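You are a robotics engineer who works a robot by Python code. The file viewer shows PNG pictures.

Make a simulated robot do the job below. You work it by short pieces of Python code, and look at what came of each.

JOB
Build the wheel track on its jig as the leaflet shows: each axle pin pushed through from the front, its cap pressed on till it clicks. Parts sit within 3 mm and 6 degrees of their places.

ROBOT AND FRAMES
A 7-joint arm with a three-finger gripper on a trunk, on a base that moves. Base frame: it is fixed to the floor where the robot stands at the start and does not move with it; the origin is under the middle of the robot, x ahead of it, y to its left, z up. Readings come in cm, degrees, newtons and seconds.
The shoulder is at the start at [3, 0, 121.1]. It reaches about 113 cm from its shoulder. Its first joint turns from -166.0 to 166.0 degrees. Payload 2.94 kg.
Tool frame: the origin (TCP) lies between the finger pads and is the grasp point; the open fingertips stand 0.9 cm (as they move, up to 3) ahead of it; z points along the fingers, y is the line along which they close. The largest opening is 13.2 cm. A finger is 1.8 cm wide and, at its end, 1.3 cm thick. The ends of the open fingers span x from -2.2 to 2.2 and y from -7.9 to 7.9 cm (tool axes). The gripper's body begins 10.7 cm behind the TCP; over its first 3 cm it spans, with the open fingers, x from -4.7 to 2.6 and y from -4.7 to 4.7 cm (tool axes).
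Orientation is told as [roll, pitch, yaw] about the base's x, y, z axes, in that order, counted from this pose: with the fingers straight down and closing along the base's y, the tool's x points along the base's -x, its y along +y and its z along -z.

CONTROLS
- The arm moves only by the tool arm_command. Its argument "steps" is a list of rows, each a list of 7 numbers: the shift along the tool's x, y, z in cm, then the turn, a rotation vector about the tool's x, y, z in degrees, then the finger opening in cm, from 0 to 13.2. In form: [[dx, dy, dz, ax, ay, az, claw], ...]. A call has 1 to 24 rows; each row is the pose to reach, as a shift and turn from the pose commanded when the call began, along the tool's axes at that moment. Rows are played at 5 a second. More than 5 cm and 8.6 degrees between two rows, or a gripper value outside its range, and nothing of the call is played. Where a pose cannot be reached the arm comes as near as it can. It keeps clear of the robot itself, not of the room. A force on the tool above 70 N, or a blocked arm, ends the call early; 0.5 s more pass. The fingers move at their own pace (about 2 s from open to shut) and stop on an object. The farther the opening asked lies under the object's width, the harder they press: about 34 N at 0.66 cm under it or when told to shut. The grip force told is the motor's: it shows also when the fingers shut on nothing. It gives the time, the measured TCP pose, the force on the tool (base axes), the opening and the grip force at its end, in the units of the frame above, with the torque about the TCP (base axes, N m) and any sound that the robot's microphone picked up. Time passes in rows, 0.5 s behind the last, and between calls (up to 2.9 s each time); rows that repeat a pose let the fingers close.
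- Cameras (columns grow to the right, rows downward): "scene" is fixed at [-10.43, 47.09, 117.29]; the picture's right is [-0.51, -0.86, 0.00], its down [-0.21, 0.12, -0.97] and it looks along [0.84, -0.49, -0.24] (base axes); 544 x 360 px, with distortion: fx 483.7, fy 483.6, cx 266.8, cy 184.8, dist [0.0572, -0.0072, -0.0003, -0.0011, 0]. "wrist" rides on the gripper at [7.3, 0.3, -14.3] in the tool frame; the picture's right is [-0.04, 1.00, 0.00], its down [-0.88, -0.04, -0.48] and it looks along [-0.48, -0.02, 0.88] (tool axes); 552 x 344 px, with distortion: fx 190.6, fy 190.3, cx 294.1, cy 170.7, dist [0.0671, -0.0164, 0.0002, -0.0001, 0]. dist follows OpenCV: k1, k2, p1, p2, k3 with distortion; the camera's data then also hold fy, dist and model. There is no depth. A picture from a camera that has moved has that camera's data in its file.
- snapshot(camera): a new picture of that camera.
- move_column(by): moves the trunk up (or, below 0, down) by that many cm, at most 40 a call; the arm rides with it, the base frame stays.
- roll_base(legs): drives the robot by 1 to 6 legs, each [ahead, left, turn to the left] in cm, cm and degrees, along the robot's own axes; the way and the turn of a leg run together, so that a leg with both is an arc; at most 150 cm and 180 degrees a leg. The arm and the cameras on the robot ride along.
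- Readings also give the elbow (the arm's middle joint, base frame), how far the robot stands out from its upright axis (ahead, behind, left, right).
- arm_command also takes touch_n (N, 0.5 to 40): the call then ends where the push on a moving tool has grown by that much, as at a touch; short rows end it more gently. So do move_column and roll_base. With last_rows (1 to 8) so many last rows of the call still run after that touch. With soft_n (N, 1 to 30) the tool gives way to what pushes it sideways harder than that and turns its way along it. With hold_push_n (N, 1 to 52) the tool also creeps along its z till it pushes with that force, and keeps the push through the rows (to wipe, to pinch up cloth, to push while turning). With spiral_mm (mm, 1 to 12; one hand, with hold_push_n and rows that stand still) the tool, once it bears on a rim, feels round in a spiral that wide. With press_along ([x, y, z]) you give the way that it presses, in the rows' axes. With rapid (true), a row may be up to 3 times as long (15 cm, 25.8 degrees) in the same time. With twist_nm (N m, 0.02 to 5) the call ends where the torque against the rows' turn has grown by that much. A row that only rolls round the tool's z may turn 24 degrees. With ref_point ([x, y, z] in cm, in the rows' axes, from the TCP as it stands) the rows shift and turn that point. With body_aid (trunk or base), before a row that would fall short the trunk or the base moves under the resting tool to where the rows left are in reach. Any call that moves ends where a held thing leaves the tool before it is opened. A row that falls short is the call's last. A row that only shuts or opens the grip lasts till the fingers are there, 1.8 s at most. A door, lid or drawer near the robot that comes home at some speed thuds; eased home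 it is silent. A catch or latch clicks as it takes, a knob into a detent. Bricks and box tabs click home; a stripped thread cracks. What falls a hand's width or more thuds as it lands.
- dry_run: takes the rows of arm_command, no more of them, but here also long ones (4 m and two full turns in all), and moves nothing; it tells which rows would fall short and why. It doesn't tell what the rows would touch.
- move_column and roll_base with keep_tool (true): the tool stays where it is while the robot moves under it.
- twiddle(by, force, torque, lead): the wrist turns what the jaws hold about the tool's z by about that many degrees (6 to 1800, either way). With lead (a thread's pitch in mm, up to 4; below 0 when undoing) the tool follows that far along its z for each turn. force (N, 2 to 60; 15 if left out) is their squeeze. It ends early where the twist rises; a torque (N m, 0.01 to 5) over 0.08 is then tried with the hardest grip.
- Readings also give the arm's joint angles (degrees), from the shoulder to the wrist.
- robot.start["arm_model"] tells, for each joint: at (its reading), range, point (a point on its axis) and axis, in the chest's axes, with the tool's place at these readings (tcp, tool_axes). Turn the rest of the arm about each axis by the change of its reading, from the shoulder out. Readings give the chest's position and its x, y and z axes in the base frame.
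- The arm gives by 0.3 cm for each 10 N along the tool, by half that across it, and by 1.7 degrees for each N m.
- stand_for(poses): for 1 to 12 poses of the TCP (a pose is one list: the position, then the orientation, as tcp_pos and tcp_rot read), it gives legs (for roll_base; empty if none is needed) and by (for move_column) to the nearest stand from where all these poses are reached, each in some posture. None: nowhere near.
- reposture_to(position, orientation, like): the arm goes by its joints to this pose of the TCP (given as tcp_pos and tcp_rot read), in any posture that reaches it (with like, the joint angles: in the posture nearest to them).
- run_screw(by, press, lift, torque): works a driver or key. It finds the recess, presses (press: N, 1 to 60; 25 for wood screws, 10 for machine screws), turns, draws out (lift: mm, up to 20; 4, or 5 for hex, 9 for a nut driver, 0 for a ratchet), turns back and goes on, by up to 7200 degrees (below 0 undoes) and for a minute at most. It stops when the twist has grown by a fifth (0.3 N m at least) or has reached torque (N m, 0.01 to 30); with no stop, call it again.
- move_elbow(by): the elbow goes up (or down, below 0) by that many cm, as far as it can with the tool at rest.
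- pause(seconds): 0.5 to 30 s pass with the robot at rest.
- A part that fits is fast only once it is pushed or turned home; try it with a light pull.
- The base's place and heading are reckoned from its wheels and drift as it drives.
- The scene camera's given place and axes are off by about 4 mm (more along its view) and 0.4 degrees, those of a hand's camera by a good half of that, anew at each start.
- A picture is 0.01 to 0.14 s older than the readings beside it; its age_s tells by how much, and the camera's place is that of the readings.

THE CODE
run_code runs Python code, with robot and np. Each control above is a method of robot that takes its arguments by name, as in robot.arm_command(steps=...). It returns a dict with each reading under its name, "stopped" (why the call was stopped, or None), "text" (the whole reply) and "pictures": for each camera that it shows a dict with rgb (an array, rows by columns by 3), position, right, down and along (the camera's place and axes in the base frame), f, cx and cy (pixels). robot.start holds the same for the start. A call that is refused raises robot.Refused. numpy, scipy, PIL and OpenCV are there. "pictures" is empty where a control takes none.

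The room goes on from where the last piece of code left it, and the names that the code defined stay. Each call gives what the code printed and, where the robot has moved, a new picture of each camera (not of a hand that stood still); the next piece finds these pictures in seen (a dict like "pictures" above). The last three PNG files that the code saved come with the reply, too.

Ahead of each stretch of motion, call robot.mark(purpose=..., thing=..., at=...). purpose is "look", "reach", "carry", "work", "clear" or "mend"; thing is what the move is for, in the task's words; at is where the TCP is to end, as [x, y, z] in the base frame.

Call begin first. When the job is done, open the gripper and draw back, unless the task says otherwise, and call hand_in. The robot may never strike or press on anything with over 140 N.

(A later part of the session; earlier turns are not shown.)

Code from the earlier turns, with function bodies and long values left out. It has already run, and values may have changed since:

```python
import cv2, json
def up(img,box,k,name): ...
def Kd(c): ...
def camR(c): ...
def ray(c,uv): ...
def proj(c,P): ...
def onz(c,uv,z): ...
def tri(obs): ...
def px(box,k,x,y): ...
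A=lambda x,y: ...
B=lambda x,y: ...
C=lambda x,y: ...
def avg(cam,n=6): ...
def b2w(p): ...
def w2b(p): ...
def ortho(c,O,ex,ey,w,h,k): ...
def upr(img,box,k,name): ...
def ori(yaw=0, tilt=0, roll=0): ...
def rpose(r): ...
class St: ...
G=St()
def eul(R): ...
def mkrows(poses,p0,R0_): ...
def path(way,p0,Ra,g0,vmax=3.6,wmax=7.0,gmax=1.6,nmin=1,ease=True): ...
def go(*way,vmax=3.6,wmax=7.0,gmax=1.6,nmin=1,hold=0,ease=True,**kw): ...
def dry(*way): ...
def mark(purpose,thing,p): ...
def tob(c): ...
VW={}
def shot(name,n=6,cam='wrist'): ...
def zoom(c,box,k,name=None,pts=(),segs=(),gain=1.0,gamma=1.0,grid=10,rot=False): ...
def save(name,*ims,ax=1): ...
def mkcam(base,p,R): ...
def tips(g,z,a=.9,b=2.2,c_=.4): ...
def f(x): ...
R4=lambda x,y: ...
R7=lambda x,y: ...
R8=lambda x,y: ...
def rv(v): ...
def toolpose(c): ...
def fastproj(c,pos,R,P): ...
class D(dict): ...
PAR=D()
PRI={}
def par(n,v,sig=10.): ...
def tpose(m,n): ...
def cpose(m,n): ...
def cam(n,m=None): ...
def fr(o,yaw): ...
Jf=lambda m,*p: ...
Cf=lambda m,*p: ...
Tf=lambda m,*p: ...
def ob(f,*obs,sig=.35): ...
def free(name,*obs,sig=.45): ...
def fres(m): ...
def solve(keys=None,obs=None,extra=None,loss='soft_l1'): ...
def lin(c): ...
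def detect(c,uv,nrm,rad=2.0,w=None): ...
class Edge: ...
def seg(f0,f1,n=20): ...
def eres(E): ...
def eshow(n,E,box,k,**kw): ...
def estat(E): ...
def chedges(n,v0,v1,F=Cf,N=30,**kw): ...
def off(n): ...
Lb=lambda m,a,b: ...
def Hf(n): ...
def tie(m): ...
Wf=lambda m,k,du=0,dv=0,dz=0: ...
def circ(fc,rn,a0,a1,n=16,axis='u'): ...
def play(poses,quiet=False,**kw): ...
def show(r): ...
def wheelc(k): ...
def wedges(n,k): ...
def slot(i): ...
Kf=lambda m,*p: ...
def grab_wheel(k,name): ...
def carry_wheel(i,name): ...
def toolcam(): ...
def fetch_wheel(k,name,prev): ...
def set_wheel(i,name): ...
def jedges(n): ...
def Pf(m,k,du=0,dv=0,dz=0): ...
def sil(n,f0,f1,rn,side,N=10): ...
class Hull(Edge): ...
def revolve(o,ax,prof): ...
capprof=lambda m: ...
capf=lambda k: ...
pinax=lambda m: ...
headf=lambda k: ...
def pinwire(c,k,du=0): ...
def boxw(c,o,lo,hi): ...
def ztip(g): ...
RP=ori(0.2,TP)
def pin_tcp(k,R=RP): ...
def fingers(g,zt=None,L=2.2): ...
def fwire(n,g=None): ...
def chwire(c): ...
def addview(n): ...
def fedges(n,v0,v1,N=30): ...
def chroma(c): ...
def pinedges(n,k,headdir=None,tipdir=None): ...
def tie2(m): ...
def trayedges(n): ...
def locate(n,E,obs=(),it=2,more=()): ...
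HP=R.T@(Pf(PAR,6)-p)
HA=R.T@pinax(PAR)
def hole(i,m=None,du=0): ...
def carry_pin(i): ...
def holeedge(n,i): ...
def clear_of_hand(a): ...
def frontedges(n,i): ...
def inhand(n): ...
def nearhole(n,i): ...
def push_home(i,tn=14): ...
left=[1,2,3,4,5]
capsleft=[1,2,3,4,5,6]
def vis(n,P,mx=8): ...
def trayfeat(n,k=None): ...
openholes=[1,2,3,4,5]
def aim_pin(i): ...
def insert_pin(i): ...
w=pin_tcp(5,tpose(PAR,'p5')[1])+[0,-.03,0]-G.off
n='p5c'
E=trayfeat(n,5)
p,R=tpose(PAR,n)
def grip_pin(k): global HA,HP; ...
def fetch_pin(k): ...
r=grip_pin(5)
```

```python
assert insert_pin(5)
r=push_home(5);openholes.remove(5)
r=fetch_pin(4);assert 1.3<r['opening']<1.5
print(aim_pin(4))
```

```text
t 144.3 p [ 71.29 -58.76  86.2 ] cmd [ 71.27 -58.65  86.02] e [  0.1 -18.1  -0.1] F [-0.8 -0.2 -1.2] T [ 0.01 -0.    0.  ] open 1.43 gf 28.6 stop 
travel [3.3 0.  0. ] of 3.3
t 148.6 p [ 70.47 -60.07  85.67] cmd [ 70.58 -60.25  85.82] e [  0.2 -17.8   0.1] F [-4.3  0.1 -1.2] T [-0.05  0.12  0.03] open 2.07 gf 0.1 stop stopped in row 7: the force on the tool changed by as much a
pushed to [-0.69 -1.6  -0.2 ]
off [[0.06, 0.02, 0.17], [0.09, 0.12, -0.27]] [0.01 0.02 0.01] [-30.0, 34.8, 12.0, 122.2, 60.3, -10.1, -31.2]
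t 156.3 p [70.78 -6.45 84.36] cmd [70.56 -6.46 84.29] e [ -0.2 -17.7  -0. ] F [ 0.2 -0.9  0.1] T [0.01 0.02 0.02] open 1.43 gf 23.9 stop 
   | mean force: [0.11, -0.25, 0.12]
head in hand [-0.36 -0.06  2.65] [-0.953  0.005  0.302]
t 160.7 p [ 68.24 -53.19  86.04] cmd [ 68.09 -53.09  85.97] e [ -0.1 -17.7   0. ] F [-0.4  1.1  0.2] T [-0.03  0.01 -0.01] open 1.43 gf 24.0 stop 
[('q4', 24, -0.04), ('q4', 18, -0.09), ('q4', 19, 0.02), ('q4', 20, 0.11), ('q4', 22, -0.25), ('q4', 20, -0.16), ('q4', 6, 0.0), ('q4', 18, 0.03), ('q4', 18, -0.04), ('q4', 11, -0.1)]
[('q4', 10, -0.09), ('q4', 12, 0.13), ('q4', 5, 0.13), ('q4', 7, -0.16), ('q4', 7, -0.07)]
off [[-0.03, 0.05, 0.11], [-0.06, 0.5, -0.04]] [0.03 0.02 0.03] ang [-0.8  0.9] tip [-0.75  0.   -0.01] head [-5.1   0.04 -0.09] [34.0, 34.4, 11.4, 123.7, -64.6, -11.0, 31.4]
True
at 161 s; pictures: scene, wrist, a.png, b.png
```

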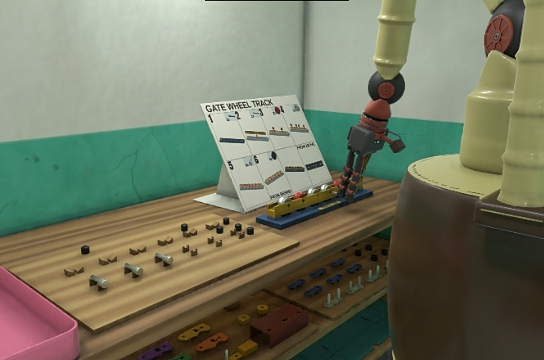

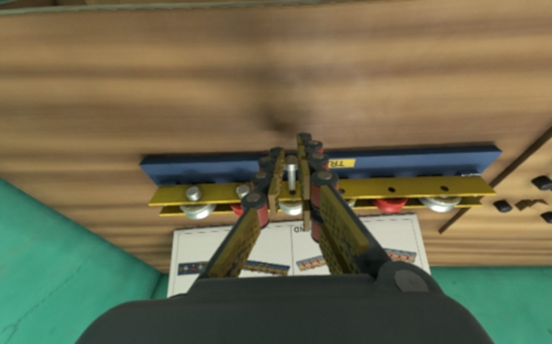

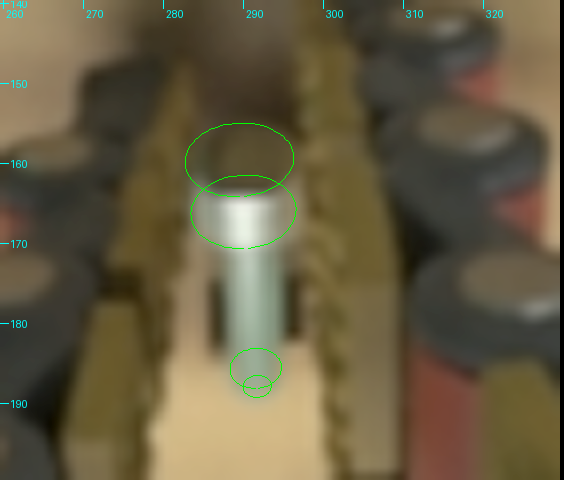

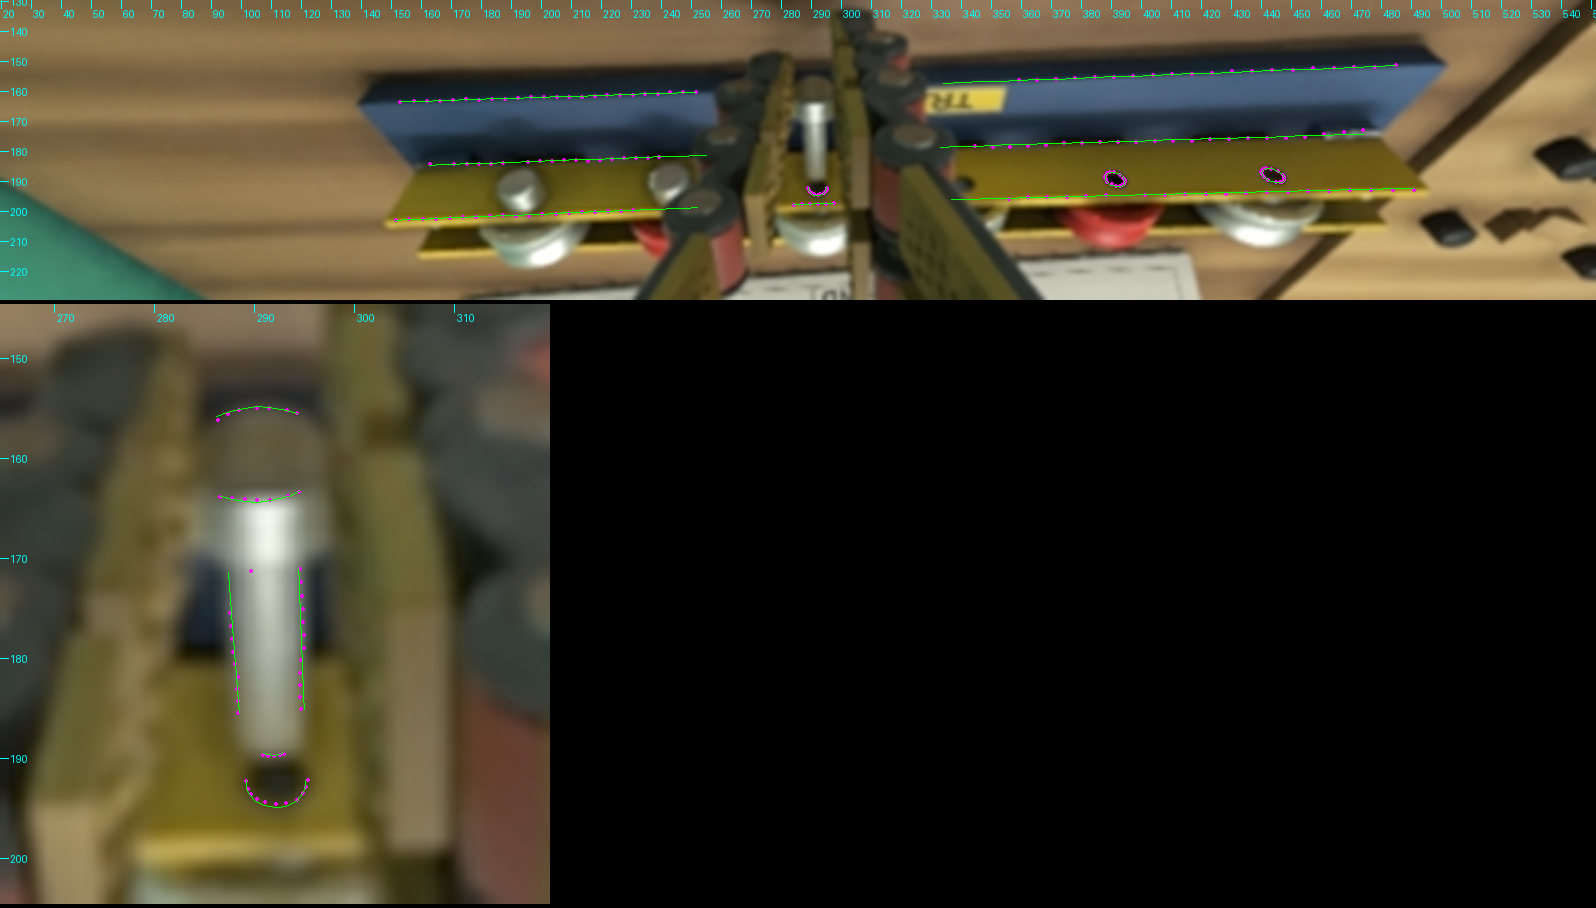

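```python
assert insert_pin(4)
r=push_home(4);openholes.remove(4)
r=fetch_pin(3);assert 1.3<r['opening']<1.5
assert aim_pin(3)
assert insert_pin(3)
r=push_home(3);openholes.remove(3)
r=fetch_pin(2);assert 1.3<r['opening']<1.5
print(aim_pin(2))
```

```text
t 163.2 p [ 71.24 -53.1   85.98] cmd [ 71.2  -53.1   86.01] e [  0.  -18.1  -0. ] F [ 0.2 -0.6  0.9] T [ 0.   -0.03 -0.04] open 1.43 gf 23.8 stop 
travel [3.1 0.  0. ] of 3.1
t 167.0 p [ 70.57 -54.65  85.93] cmd [ 71.1  -54.7   85.81] e [  0.1 -17.7  -0. ] F [-11.6  -0.4   1.5] T [0.04 0.2  0.13] open 2.07 gf 0.1 stop 
pushed to [-0.1 -1.6 -0.2]
off [[0.06, -0.04, 0.19], [-0.03, 0.11, -0.36]] [0.01 0.02 0.02] [-36.7, 43.0, -1.2, 124.1, 84.9, -10.7, -49.5]
t 174.7 p [7.063e+01 5.000e-02 8.447e+01] cmd [7.052e+01 1.000e-02 8.427e+01] e [ -0.1 -17.9   0.3] F [-0.1  0.7 -0.8] T [-0.    0.03  0.03] open 1.39 gf 24.1 stop 
   | mean force: [-0.11, -0.04, 0.11]
head in hand [-0.34 -0.06  2.66] [-0.952 -0.     0.306]
t 179.0 p [ 68.02 -47.55  86.08] cmd [ 68.12 -47.46  86.  ] e [  0.1 -18.3  -0.2] F [-0.4  1.  -0.1] T [-0.   -0.01  0.04] open 1.39 gf 25.0 stop 
[('q3', 19, 0.0), ('q3', 20, -0.08), ('q3', 20, 0.05), ('q3', 23, 0.07), ('q3', 21, -0.18), ('q3', 20, -0.11), ('q3', 6, 0.01), ('q3', 18, 0.15), ('q3', 10, -0.11)]
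[('q3', 12, -0.13), ('q3', 12, 0.07), ('q3', 5, 0.03), ('q3', 7, -0.22), ('q3', 7, -0.18)]
off [[-0.17, -0.02, 0.11], [0.11, -0.02, -0.11]] [0.04 0.02 0.03] ang [-0.6  0.9] tip [-0.87 -0.06  0.03] head [-5.22 -0.01 -0.07] [27.8, 27.6, 21.0, 122.9, -47.4, -11.7, 20.2]
t 181.5 p [ 71.39 -47.36  86.05] cmd [ 71.32 -47.42  86.01] e [  0.1 -18.3  -0.2] F [-0.1 -0.8  0.4] T [-0.04 -0.03 -0.02] open 1.39 gf 24.7 stop 
travel [3.21 0.   0.  ] of 3.21
t 185.8 p [ 70.52 -48.8   85.76] cmd [ 70.69 -49.02  85.81] e [ -0.  -17.7   0.2] F [-3.2 -0.7 -1. ] T [0.   0.07 0.05] open 2.09 gf 0.0 stop stopped in row 7: the force on the tool changed by as much a
pushed to [-0.63 -1.6  -0.2 ]
off [[0.08, 0.35, 0.12], [-0.28, 0.16, -0.51]] [0.01 0.02 0.03] [-42.6, 48.6, -7.8, 120.5, 112.1, -13.1, -71.3]
t 193.4 p [70.56  6.13 84.65] cmd [70.51  6.01 84.33] e [  0.  -17.6   0.1] F [-0.7  2.7  0.2] T [0.07 0.04 0.05] open 1.41 gf 26.2 stop 
   | mean force: [-0.74, 1.67, 0.21]
head in hand [-0.45 -0.06  2.8 ] [-0.953  0.006  0.303]
t 197.2 p [ 67.83 -42.11  86.05] cmd [ 67.98 -41.89  86.08] e [ -0.1 -18.1   0. ] F [ 0.6  0.5 -0.2] T [-0.03 -0.02  0.03] open 1.41 gf 26.4 stop 
[('q2', 10, -0.07), ('q2', 20, -0.13), ('q2', 20, 0.13), ('q2', 23, -0.01), ('q2', 18, -0.24), ('q2', 17, -0.06), ('q2', 4, 0.01), ('q2', 11, -0.27)]
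[('q2', 12, -0.01), ('q2', 11, 0.2), ('q2', 5, 0.01), ('q2', 7, -0.33), ('q2', 7, -0.29)]
off [[-0.2, -0.11, -0.0], [-0.12, 0.22, -0.16]] [0.05 0.03 0.04] ang [1.4 0.3] tip [-0.92  0.03 -0.16] head [-5.27 -0.1  -0.21] [20.4, 26.3, 21.0, 126.5, -29.4, -12.6, 9.3]
True
at 197 s; pictures: scene, wrist, a.png, b.png
```

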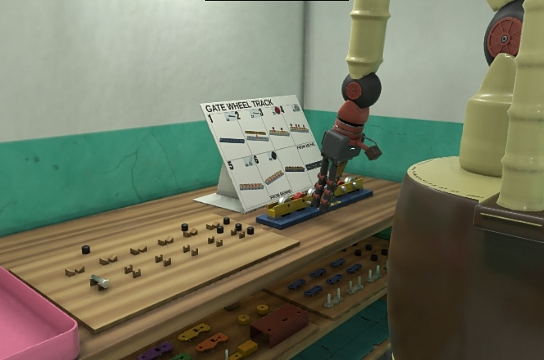

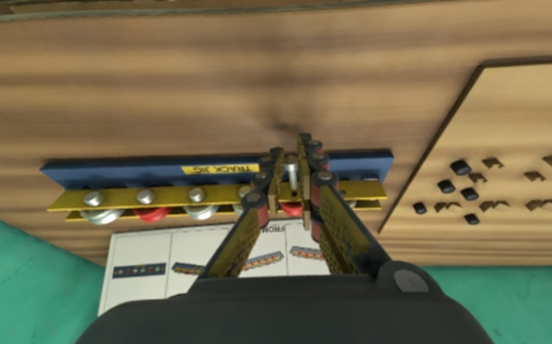

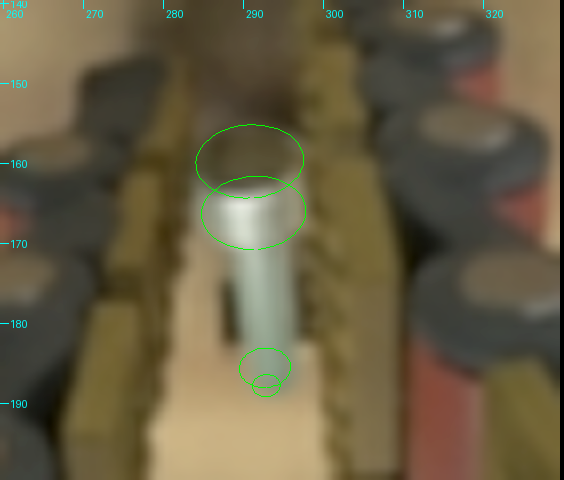

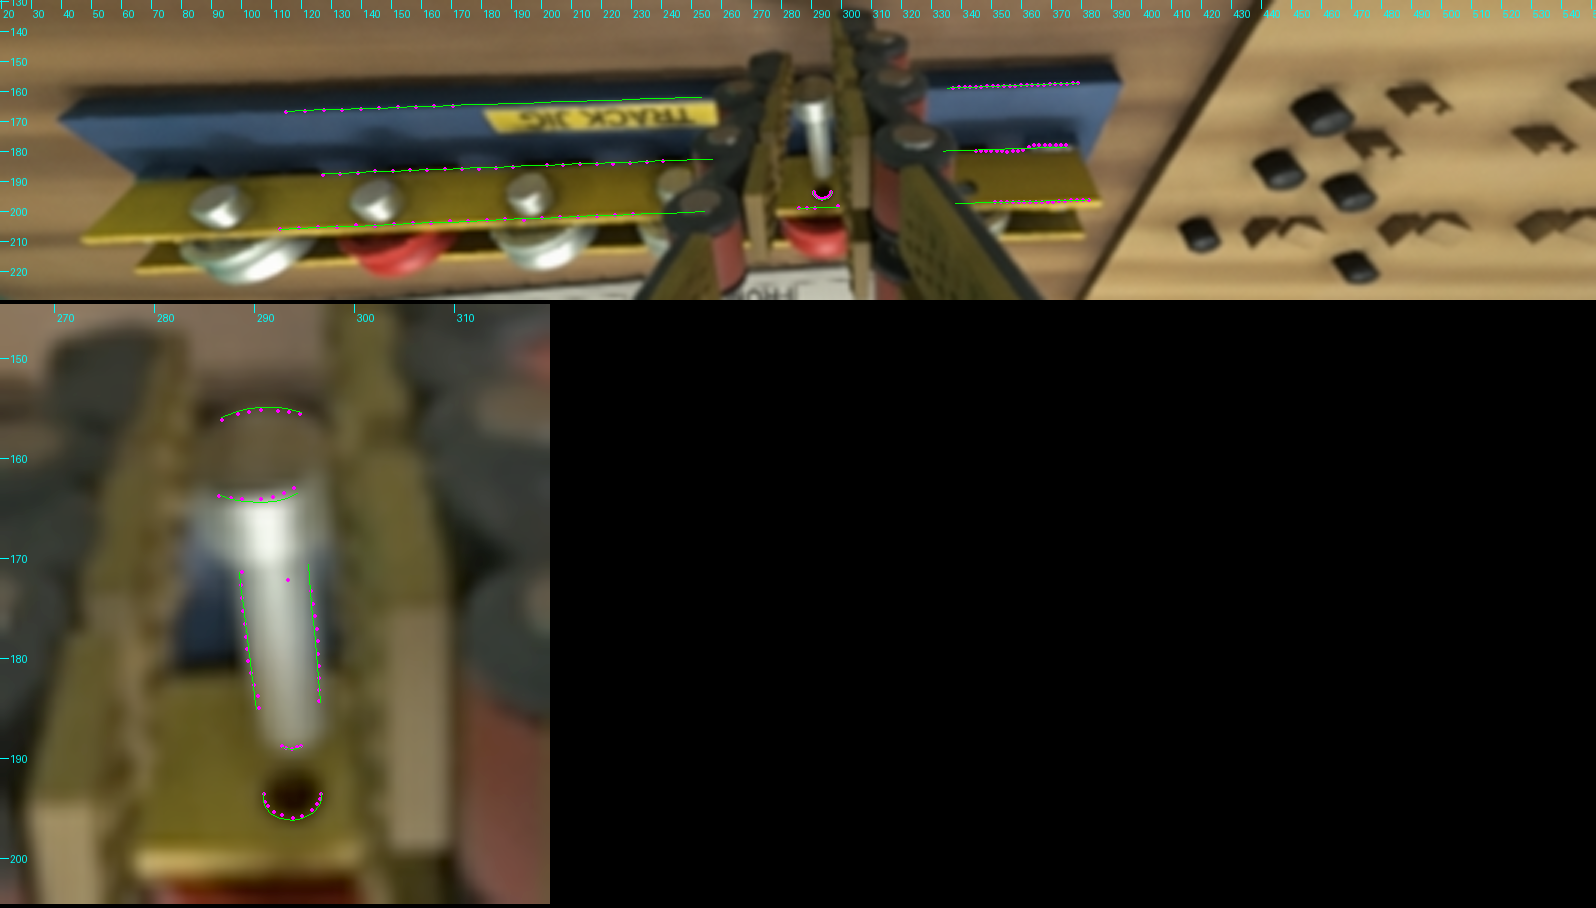

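```python
shot('s7',cam='scene')
def shift(a,b,box):
    x0,y0,x1,y1=box;A_=cv2.cvtColor(a,cv2.COLOR_RGB2GRAY).astype(np.float32);B_=cv2.cvtColor(b,cv2.COLOR_RGB2GRAY).astype(np.float32)
    Wm=np.array([[1,0,x0],[0,1,y0]],np.float32)
    cc,Wm=cv2.findTransformECC(A_[y0:y1,x0:x1],B_,Wm,cv2.MOTION_TRANSLATION,(3,100,1e-6),None,1);return (Wm[:,2]-[x0,y0]).round(2),round(cc,3)
for nm,box in[('jig left',(252,214,290,232)),('jig right',(362,188,376,199)),('tray',(70,310,120,340)),('leaflet',(195,100,240,125))]:
    print(nm,shift(VW['s3']['rgb'],VW['s7']['rgb'],box))
n='q2';keep={k:PAR[k].copy() for k in(n+'_p',n+'_r')}
E=[Hull(n,capf(j),np.arange(0,360,15),w=[.6,.5,.2],rad=2.5,neff=6) for j in(1,2,3,4,6)]+[Edge(n,seg(lambda m:Tf(m,1,0,0),lambda m:Tf(m,20,0,0)),keep=clear_of_hand,w=[-.6,-.5,-.3]),Edge(n,seg(lambda m:Tf(m,0,.5,0),lambda m:Tf(m,0,5,0)),w=[-.6,-.5,-.3])]
for e in E:e.find()
estat(E);save('a.png',eshow(n,E,(370,40,552,250),5))
for e in E[:5]: print((e.d[e.ok][:,None]*e.n[e.ok]).mean(0)*2)
```

```text
jig left (array([ 0.19, -0.01]), 0.993)
jig right (array([-0.01,  0.04]), 0.998)
tray (array([ 0.6 , -0.35]), 0.977)
leaflet (array([-0.01, -0.01]), 1.0)
[('q2', 24, -0.31), ('q2', 24, -0.19), ('q2', 24, -0.14), ('q2', 24, -0.11), ('q2', 24, -0.08), ('q2', 2, 1.21), ('q2', 17, -0.51)]
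[-1.38330305  1.02845095]
[-1.28228066  0.7027671 ]
[-1.17391394  0.58577792]
[-1.10425226  0.42148985]
[-0.80539734  0.40461843]
at 197 s; pictures: a.png
```

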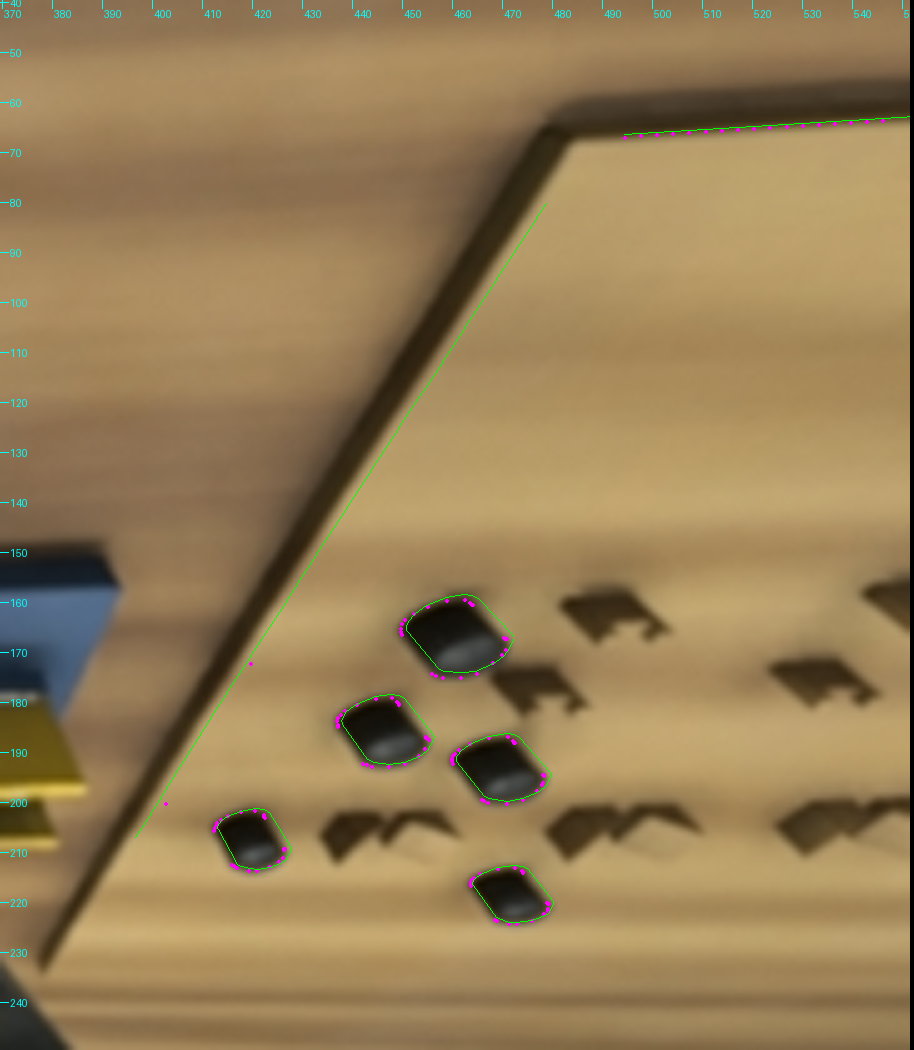

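```python
def endedges(n):
    E=[]
    for sg in(1,-1):
        for F,a,b,w in((Jf,lambda m,sg=sg:(-m.jf+.5,sg*m.jl,0),lambda m,sg=sg:(-1.2,sg*m.jl,0),np.array([.8,0,-.6])*-sg),(Kf,lambda m,sg=sg:(-m.cw,sg*m.cl,-2.2),lambda m,sg=sg:(-m.cw,sg*m.cl,-.4),np.array([0,-.4,1.])*-sg)):
            E.append(Edge(n,seg(lambda m,F=F,a=a:F(m,*a(m)),lambda m,F=F,b=b:F(m,*b(m)),10),keep=clear_of_hand,neff=3,w=w))
    return E
def aim_pin2(i):
    n='q%d'%i
    E=frontedges(n,i)+endedges(n)+[holeedge(n,j) for j in openholes if j!=i and vis(n,[hole(j)+[0,.5,0],hole(j)-[0,.5,0]])]+[nearhole(n,i)]
    sd=locate(n,E,it=3);estat(E)
    F,Ep=inhand(n)
    for _ in range(2):
        for e in Ep:e.find()
        solve([n+'_hp',n+'_ha'],[],[eres(Ep)])
    estat(Ep);tip,hd=F(PAR,PAR.pl)-hole(i),F(PAR,0)-hole(i)
    print('off',np.round(off(n),2).tolist(),sd[n+'_p'].round(2),'ang',np.degrees(PAR[n+'_ha']).round(1),'tip',tip.round(2),'head',hd.round(2))
    save('b.png',eshow(n,E,(20,130,552,230),3),eshow(n,Ep+E[-1:],(265,145,320,205),10,gamma=.8),ax=0)
    G.off=off(n)[0];G.p0=G.p-np.r_[0,(.65*tip+.35*hd)[1:]]
    p,R=tpose(PAR,n);G.room=hole(i)[0]-(p+R@np.array([-2.2,0,ztip(1.4)]))[0]
    return np.abs(tip[1:]).max()<.35 and np.abs(tip-hd)[1:].max()<.25
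print(aim_pin2(2))
```

```text
[('q2', 10, -0.07), ('q2', 20, -0.14), ('q2', 20, 0.13), ('q2', 23, -0.01), ('q2', 18, -0.24), ('q2', 17, -0.06), ('q2', 4, 0.01), ('q2', 0, None), ('q2', 0, None), ('q2', 0, None), ('q2', 0, None), ('q2', 11, -0.27)]
[('q2', 12, -0.01), ('q2', 11, 0.2), ('q2', 5, 0.01), ('q2', 7, -0.33), ('q2', 7, -0.29)]
off [[-0.2, -0.11, -0.0], [-0.12, 0.22, -0.16]] [0.05 0.03 0.04] ang [1.4 0.3] tip [-0.92  0.03 -0.16] head [-5.27 -0.1  -0.21]
True
at 197 s; pictures: b.png
```

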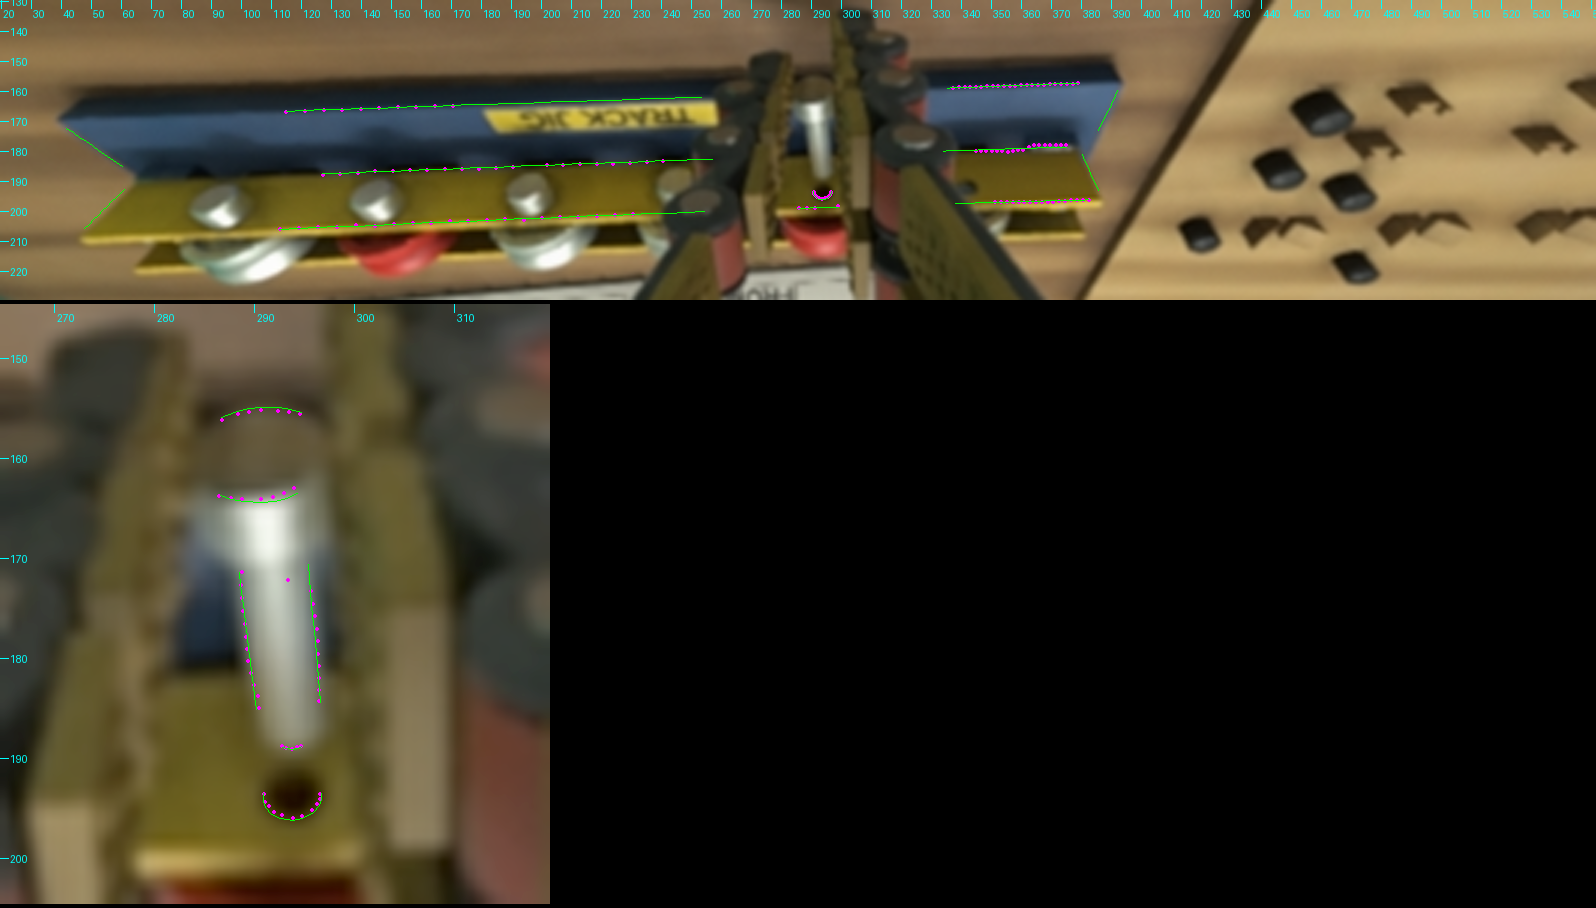

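```python
_ee=endedges
def endedges(n):
    E=_ee(n)
    for e in E:e.w=-e.w
    return E
print(aim_pin2(2))
```

```text
[('q2', 10, 0.12), ('q2', 20, -0.03), ('q2', 20, 0.23), ('q2', 23, 0.07), ('q2', 18, -0.2), ('q2', 17, -0.04), ('q2', 3, 0.04), ('q2', 10, 0.61), ('q2', 10, -0.47), ('q2', 10, -0.21), ('q2', 10, 0.27), ('q2', 11, -0.32)]
[('q2', 12, -0.01), ('q2', 11, 0.2), ('q2', 5, 0.0), ('q2', 7, -0.33), ('q2', 7, -0.28)]
off [[-0.25, -0.11, 0.02], [-0.14, 0.2, -0.22]] [0.03 0.02 0.02] ang [1.4 0.3] tip [-0.96  0.02 -0.14] head [-5.31 -0.1  -0.19]
True
at 197 s; pictures: b.png
```

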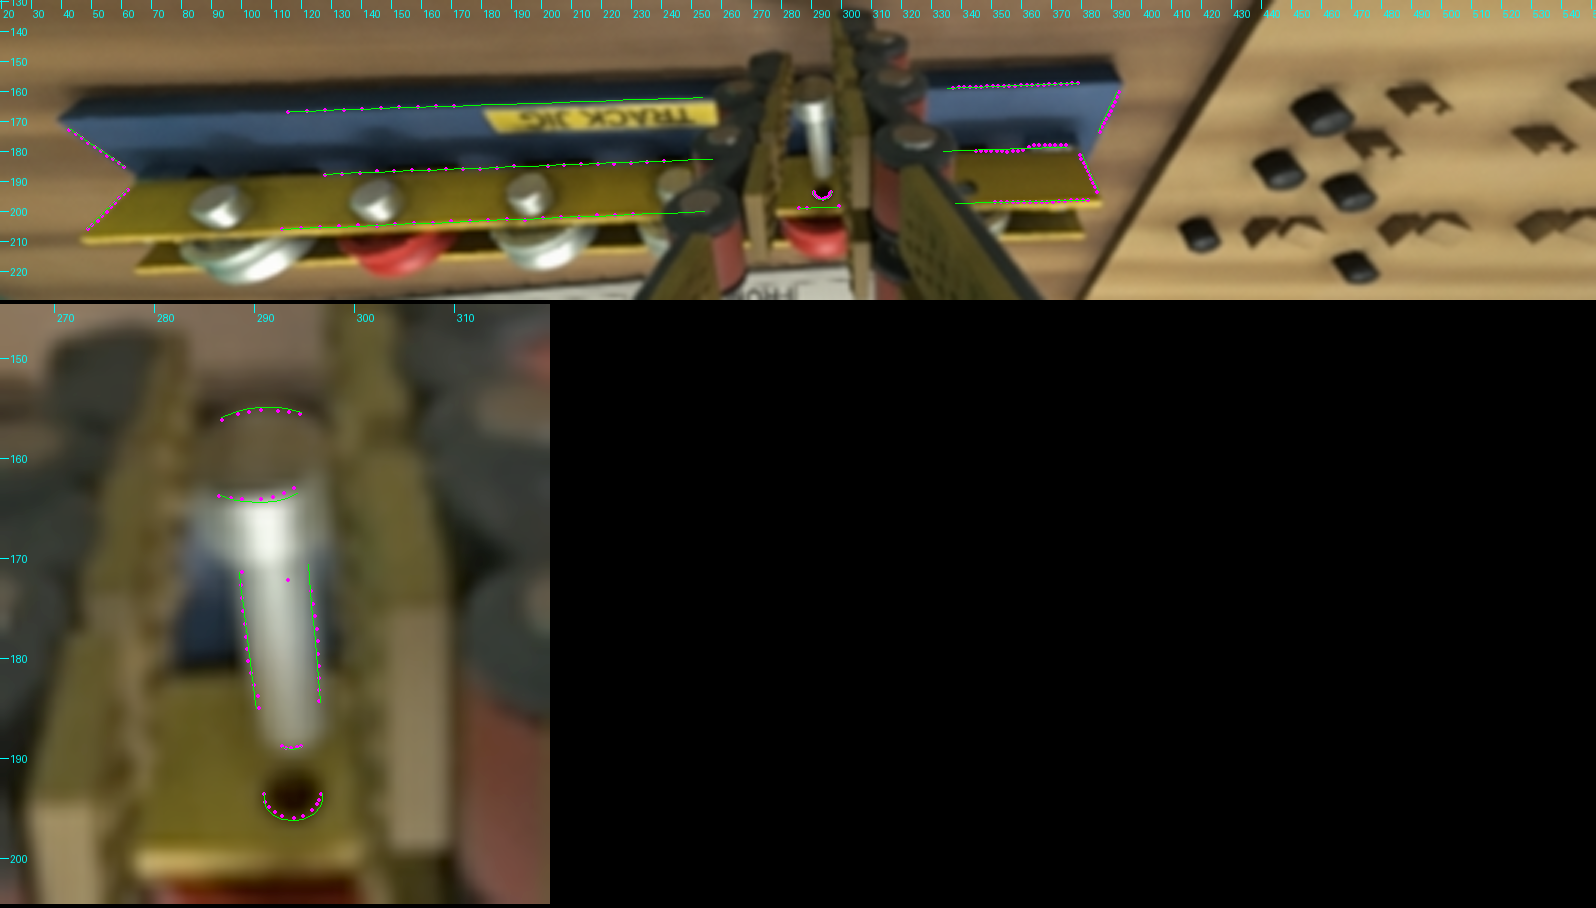

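```python
assert insert_pin(2)
r=push_home(2,10);openholes.remove(2)
dry((G.p+[-1,0,1],None,None),(pin_tcp(1)+[0,0,2],RP,None),(pin_tcp(1),None,None))
r=fetch_pin(1);assert 1.3<r['opening']<1.5
r=carry_pin(1);shot('q1',4);addview('q1');print(r['joint angles'])
print(aim_pin2(1))
```

```text
t 200.5 p [ 71.4  -41.95  86.36] cmd [ 71.42 -41.87  86.24] e [ -0.1 -18.   -0.1] F [-0.4 -1.7 -0.2] T [-0.03  0.06 -0.02] open 1.41 gf 26.4 stop 
travel [3.44 0.   0.  ] of 3.44
t 205.0 p [ 70.44 -43.44  86.05] cmd [ 70.68 -43.47  86.04] e [  0.3 -18.   -0.1] F [-2.4 -0.3 -0.6] T [-0.04  0.07  0.02] open 2.1 gf 0.2 stop stopped in row 7: the force on the tool changed by as much a
pushed to [-0.74 -1.6  -0.2 ]
every row is in reach
off [[0.03, 0.18, 0.08], [-0.17, 0.02, -0.22]] [0.01 0.02 0.03] [-47.3, 51.8, -9.6, 114.5, 128.0, -16.8, -83.6]
t 212.5 p [70.37 12.6  84.48] cmd [70.53 12.56 84.38] e [ -0.2 -17.9   0.2] F [ 0.4 -0.3 -0.4] T [-0.01  0.02 -0.01] open 1.42 gf 23.6 stop 
   | mean force: [-0.25, -0.11, 0.07]
head in hand [-0.35 -0.06  2.75] [-0.952  0.003  0.306]
t 216.3 p [ 68.01 -36.34  86.12] cmd [ 68.1  -36.28  86.07] e [ -0.2 -17.9   0.2] F [-0.5 -0.3  0.7] T [-0.04  0.01  0.  ] open 1.42 gf 22.7 stop 
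[12.0, 27.7, 17.8, 130.5, -14.8, -14.2, 2.7]
[('q1', 8, 0.04), ('q1', 21, -0.11), ('q1', 20, 0.23), ('q1', 6, -0.07), ('q1', 7, 0.18), ('q1', 0, None), ('q1', 5, -0.04), ('q1', 6, 0.12), ('q1', 10, 0.01)]
[('q1', 10, -0.14), ('q1', 12, 0.13), ('q1', 5, -0.01), ('q1', 7, -0.37), ('q1', 7, -0.32)]
off [[-0.21, -0.11, 0.08], [-0.16, 0.31, -0.12]] [0.04 0.02 0.03] ang [0.2 0.7] tip [-0.93 -0.09 -0.05] head [-5.28 -0.11 -0.12]
True
at 216 s; pictures: scene, wrist, a.png, b.png
```

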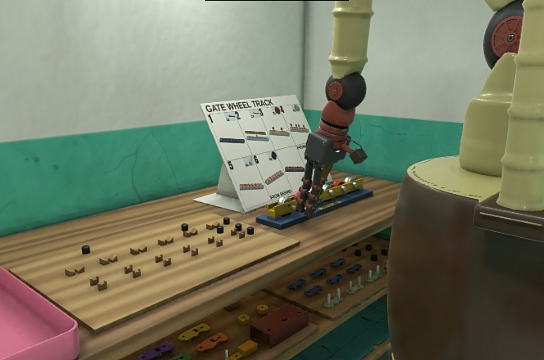

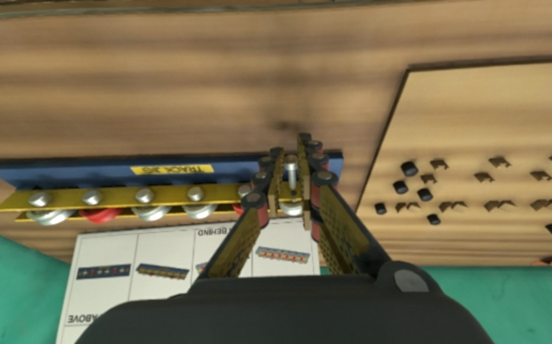

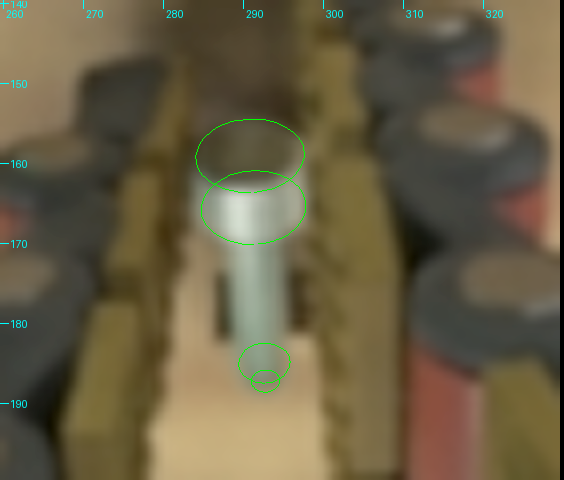

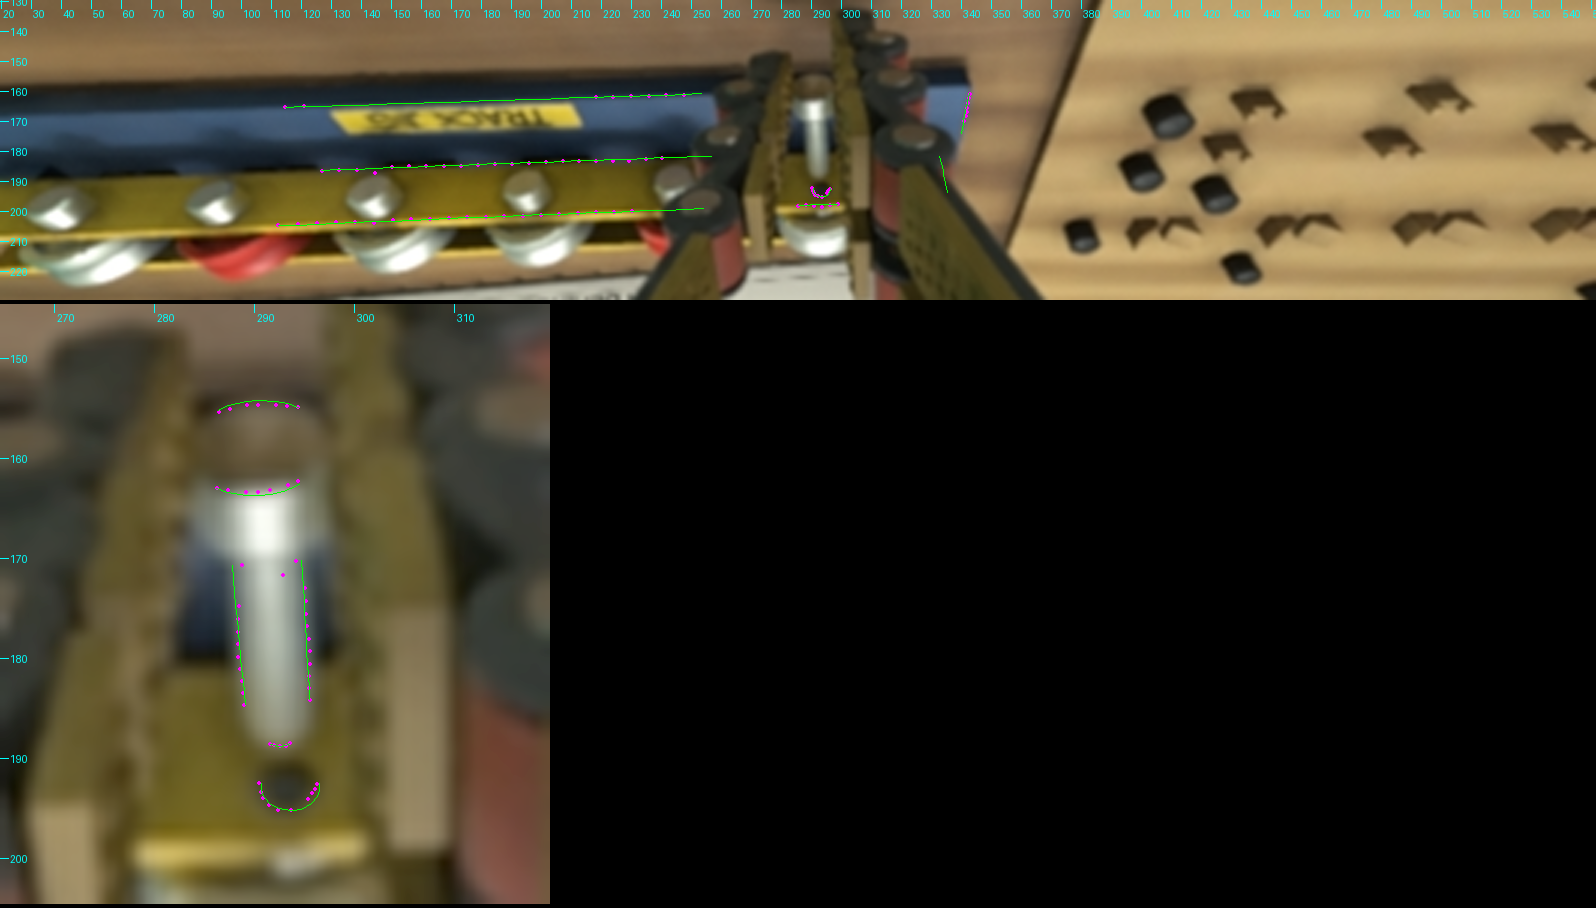

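```python
assert insert_pin(1)
r=push_home(1,10);openholes.remove(1);print(r['joint angles'])
shot('s8',cam='scene');shot('q1c');addview('q1c')
save('a.png',zoom(VW['s8'],(245,160,385,240),10))
save('b.png',zoom(VW['q1c'],(0,140,280,240),6,gamma=.8),zoom(VW['q1c'],(340,140,552,250),7,gamma=.8),ax=0)
```

```text
t 219.6 p [ 71.34 -36.25  86.23] cmd [ 71.4  -36.18  86.15] e [  0.1 -18.2  -0.1] F [ 0.6 -2.2  0.1] T [-0.07 -0.05 -0.08] open 1.42 gf 23.7 stop 
travel [3.3 0.  0. ] of 3.3
t 223.7 p [ 70.49 -37.73  85.81] cmd [ 70.7  -37.78  85.95] e [  0.1 -17.9   0.1] F [-2.  -1.3 -0.2] T [0.03 0.06 0.05] open 2.06 gf 0.0 stop stopped in row 7: the force on the tool changed by as much a
pushed to [-0.7 -1.6 -0.2]
[13.3, 30.1, 16.0, 127.3, -21.3, -11.8, 8.1]
at 224 s; pictures: scene, wrist, a.png, b.png
```

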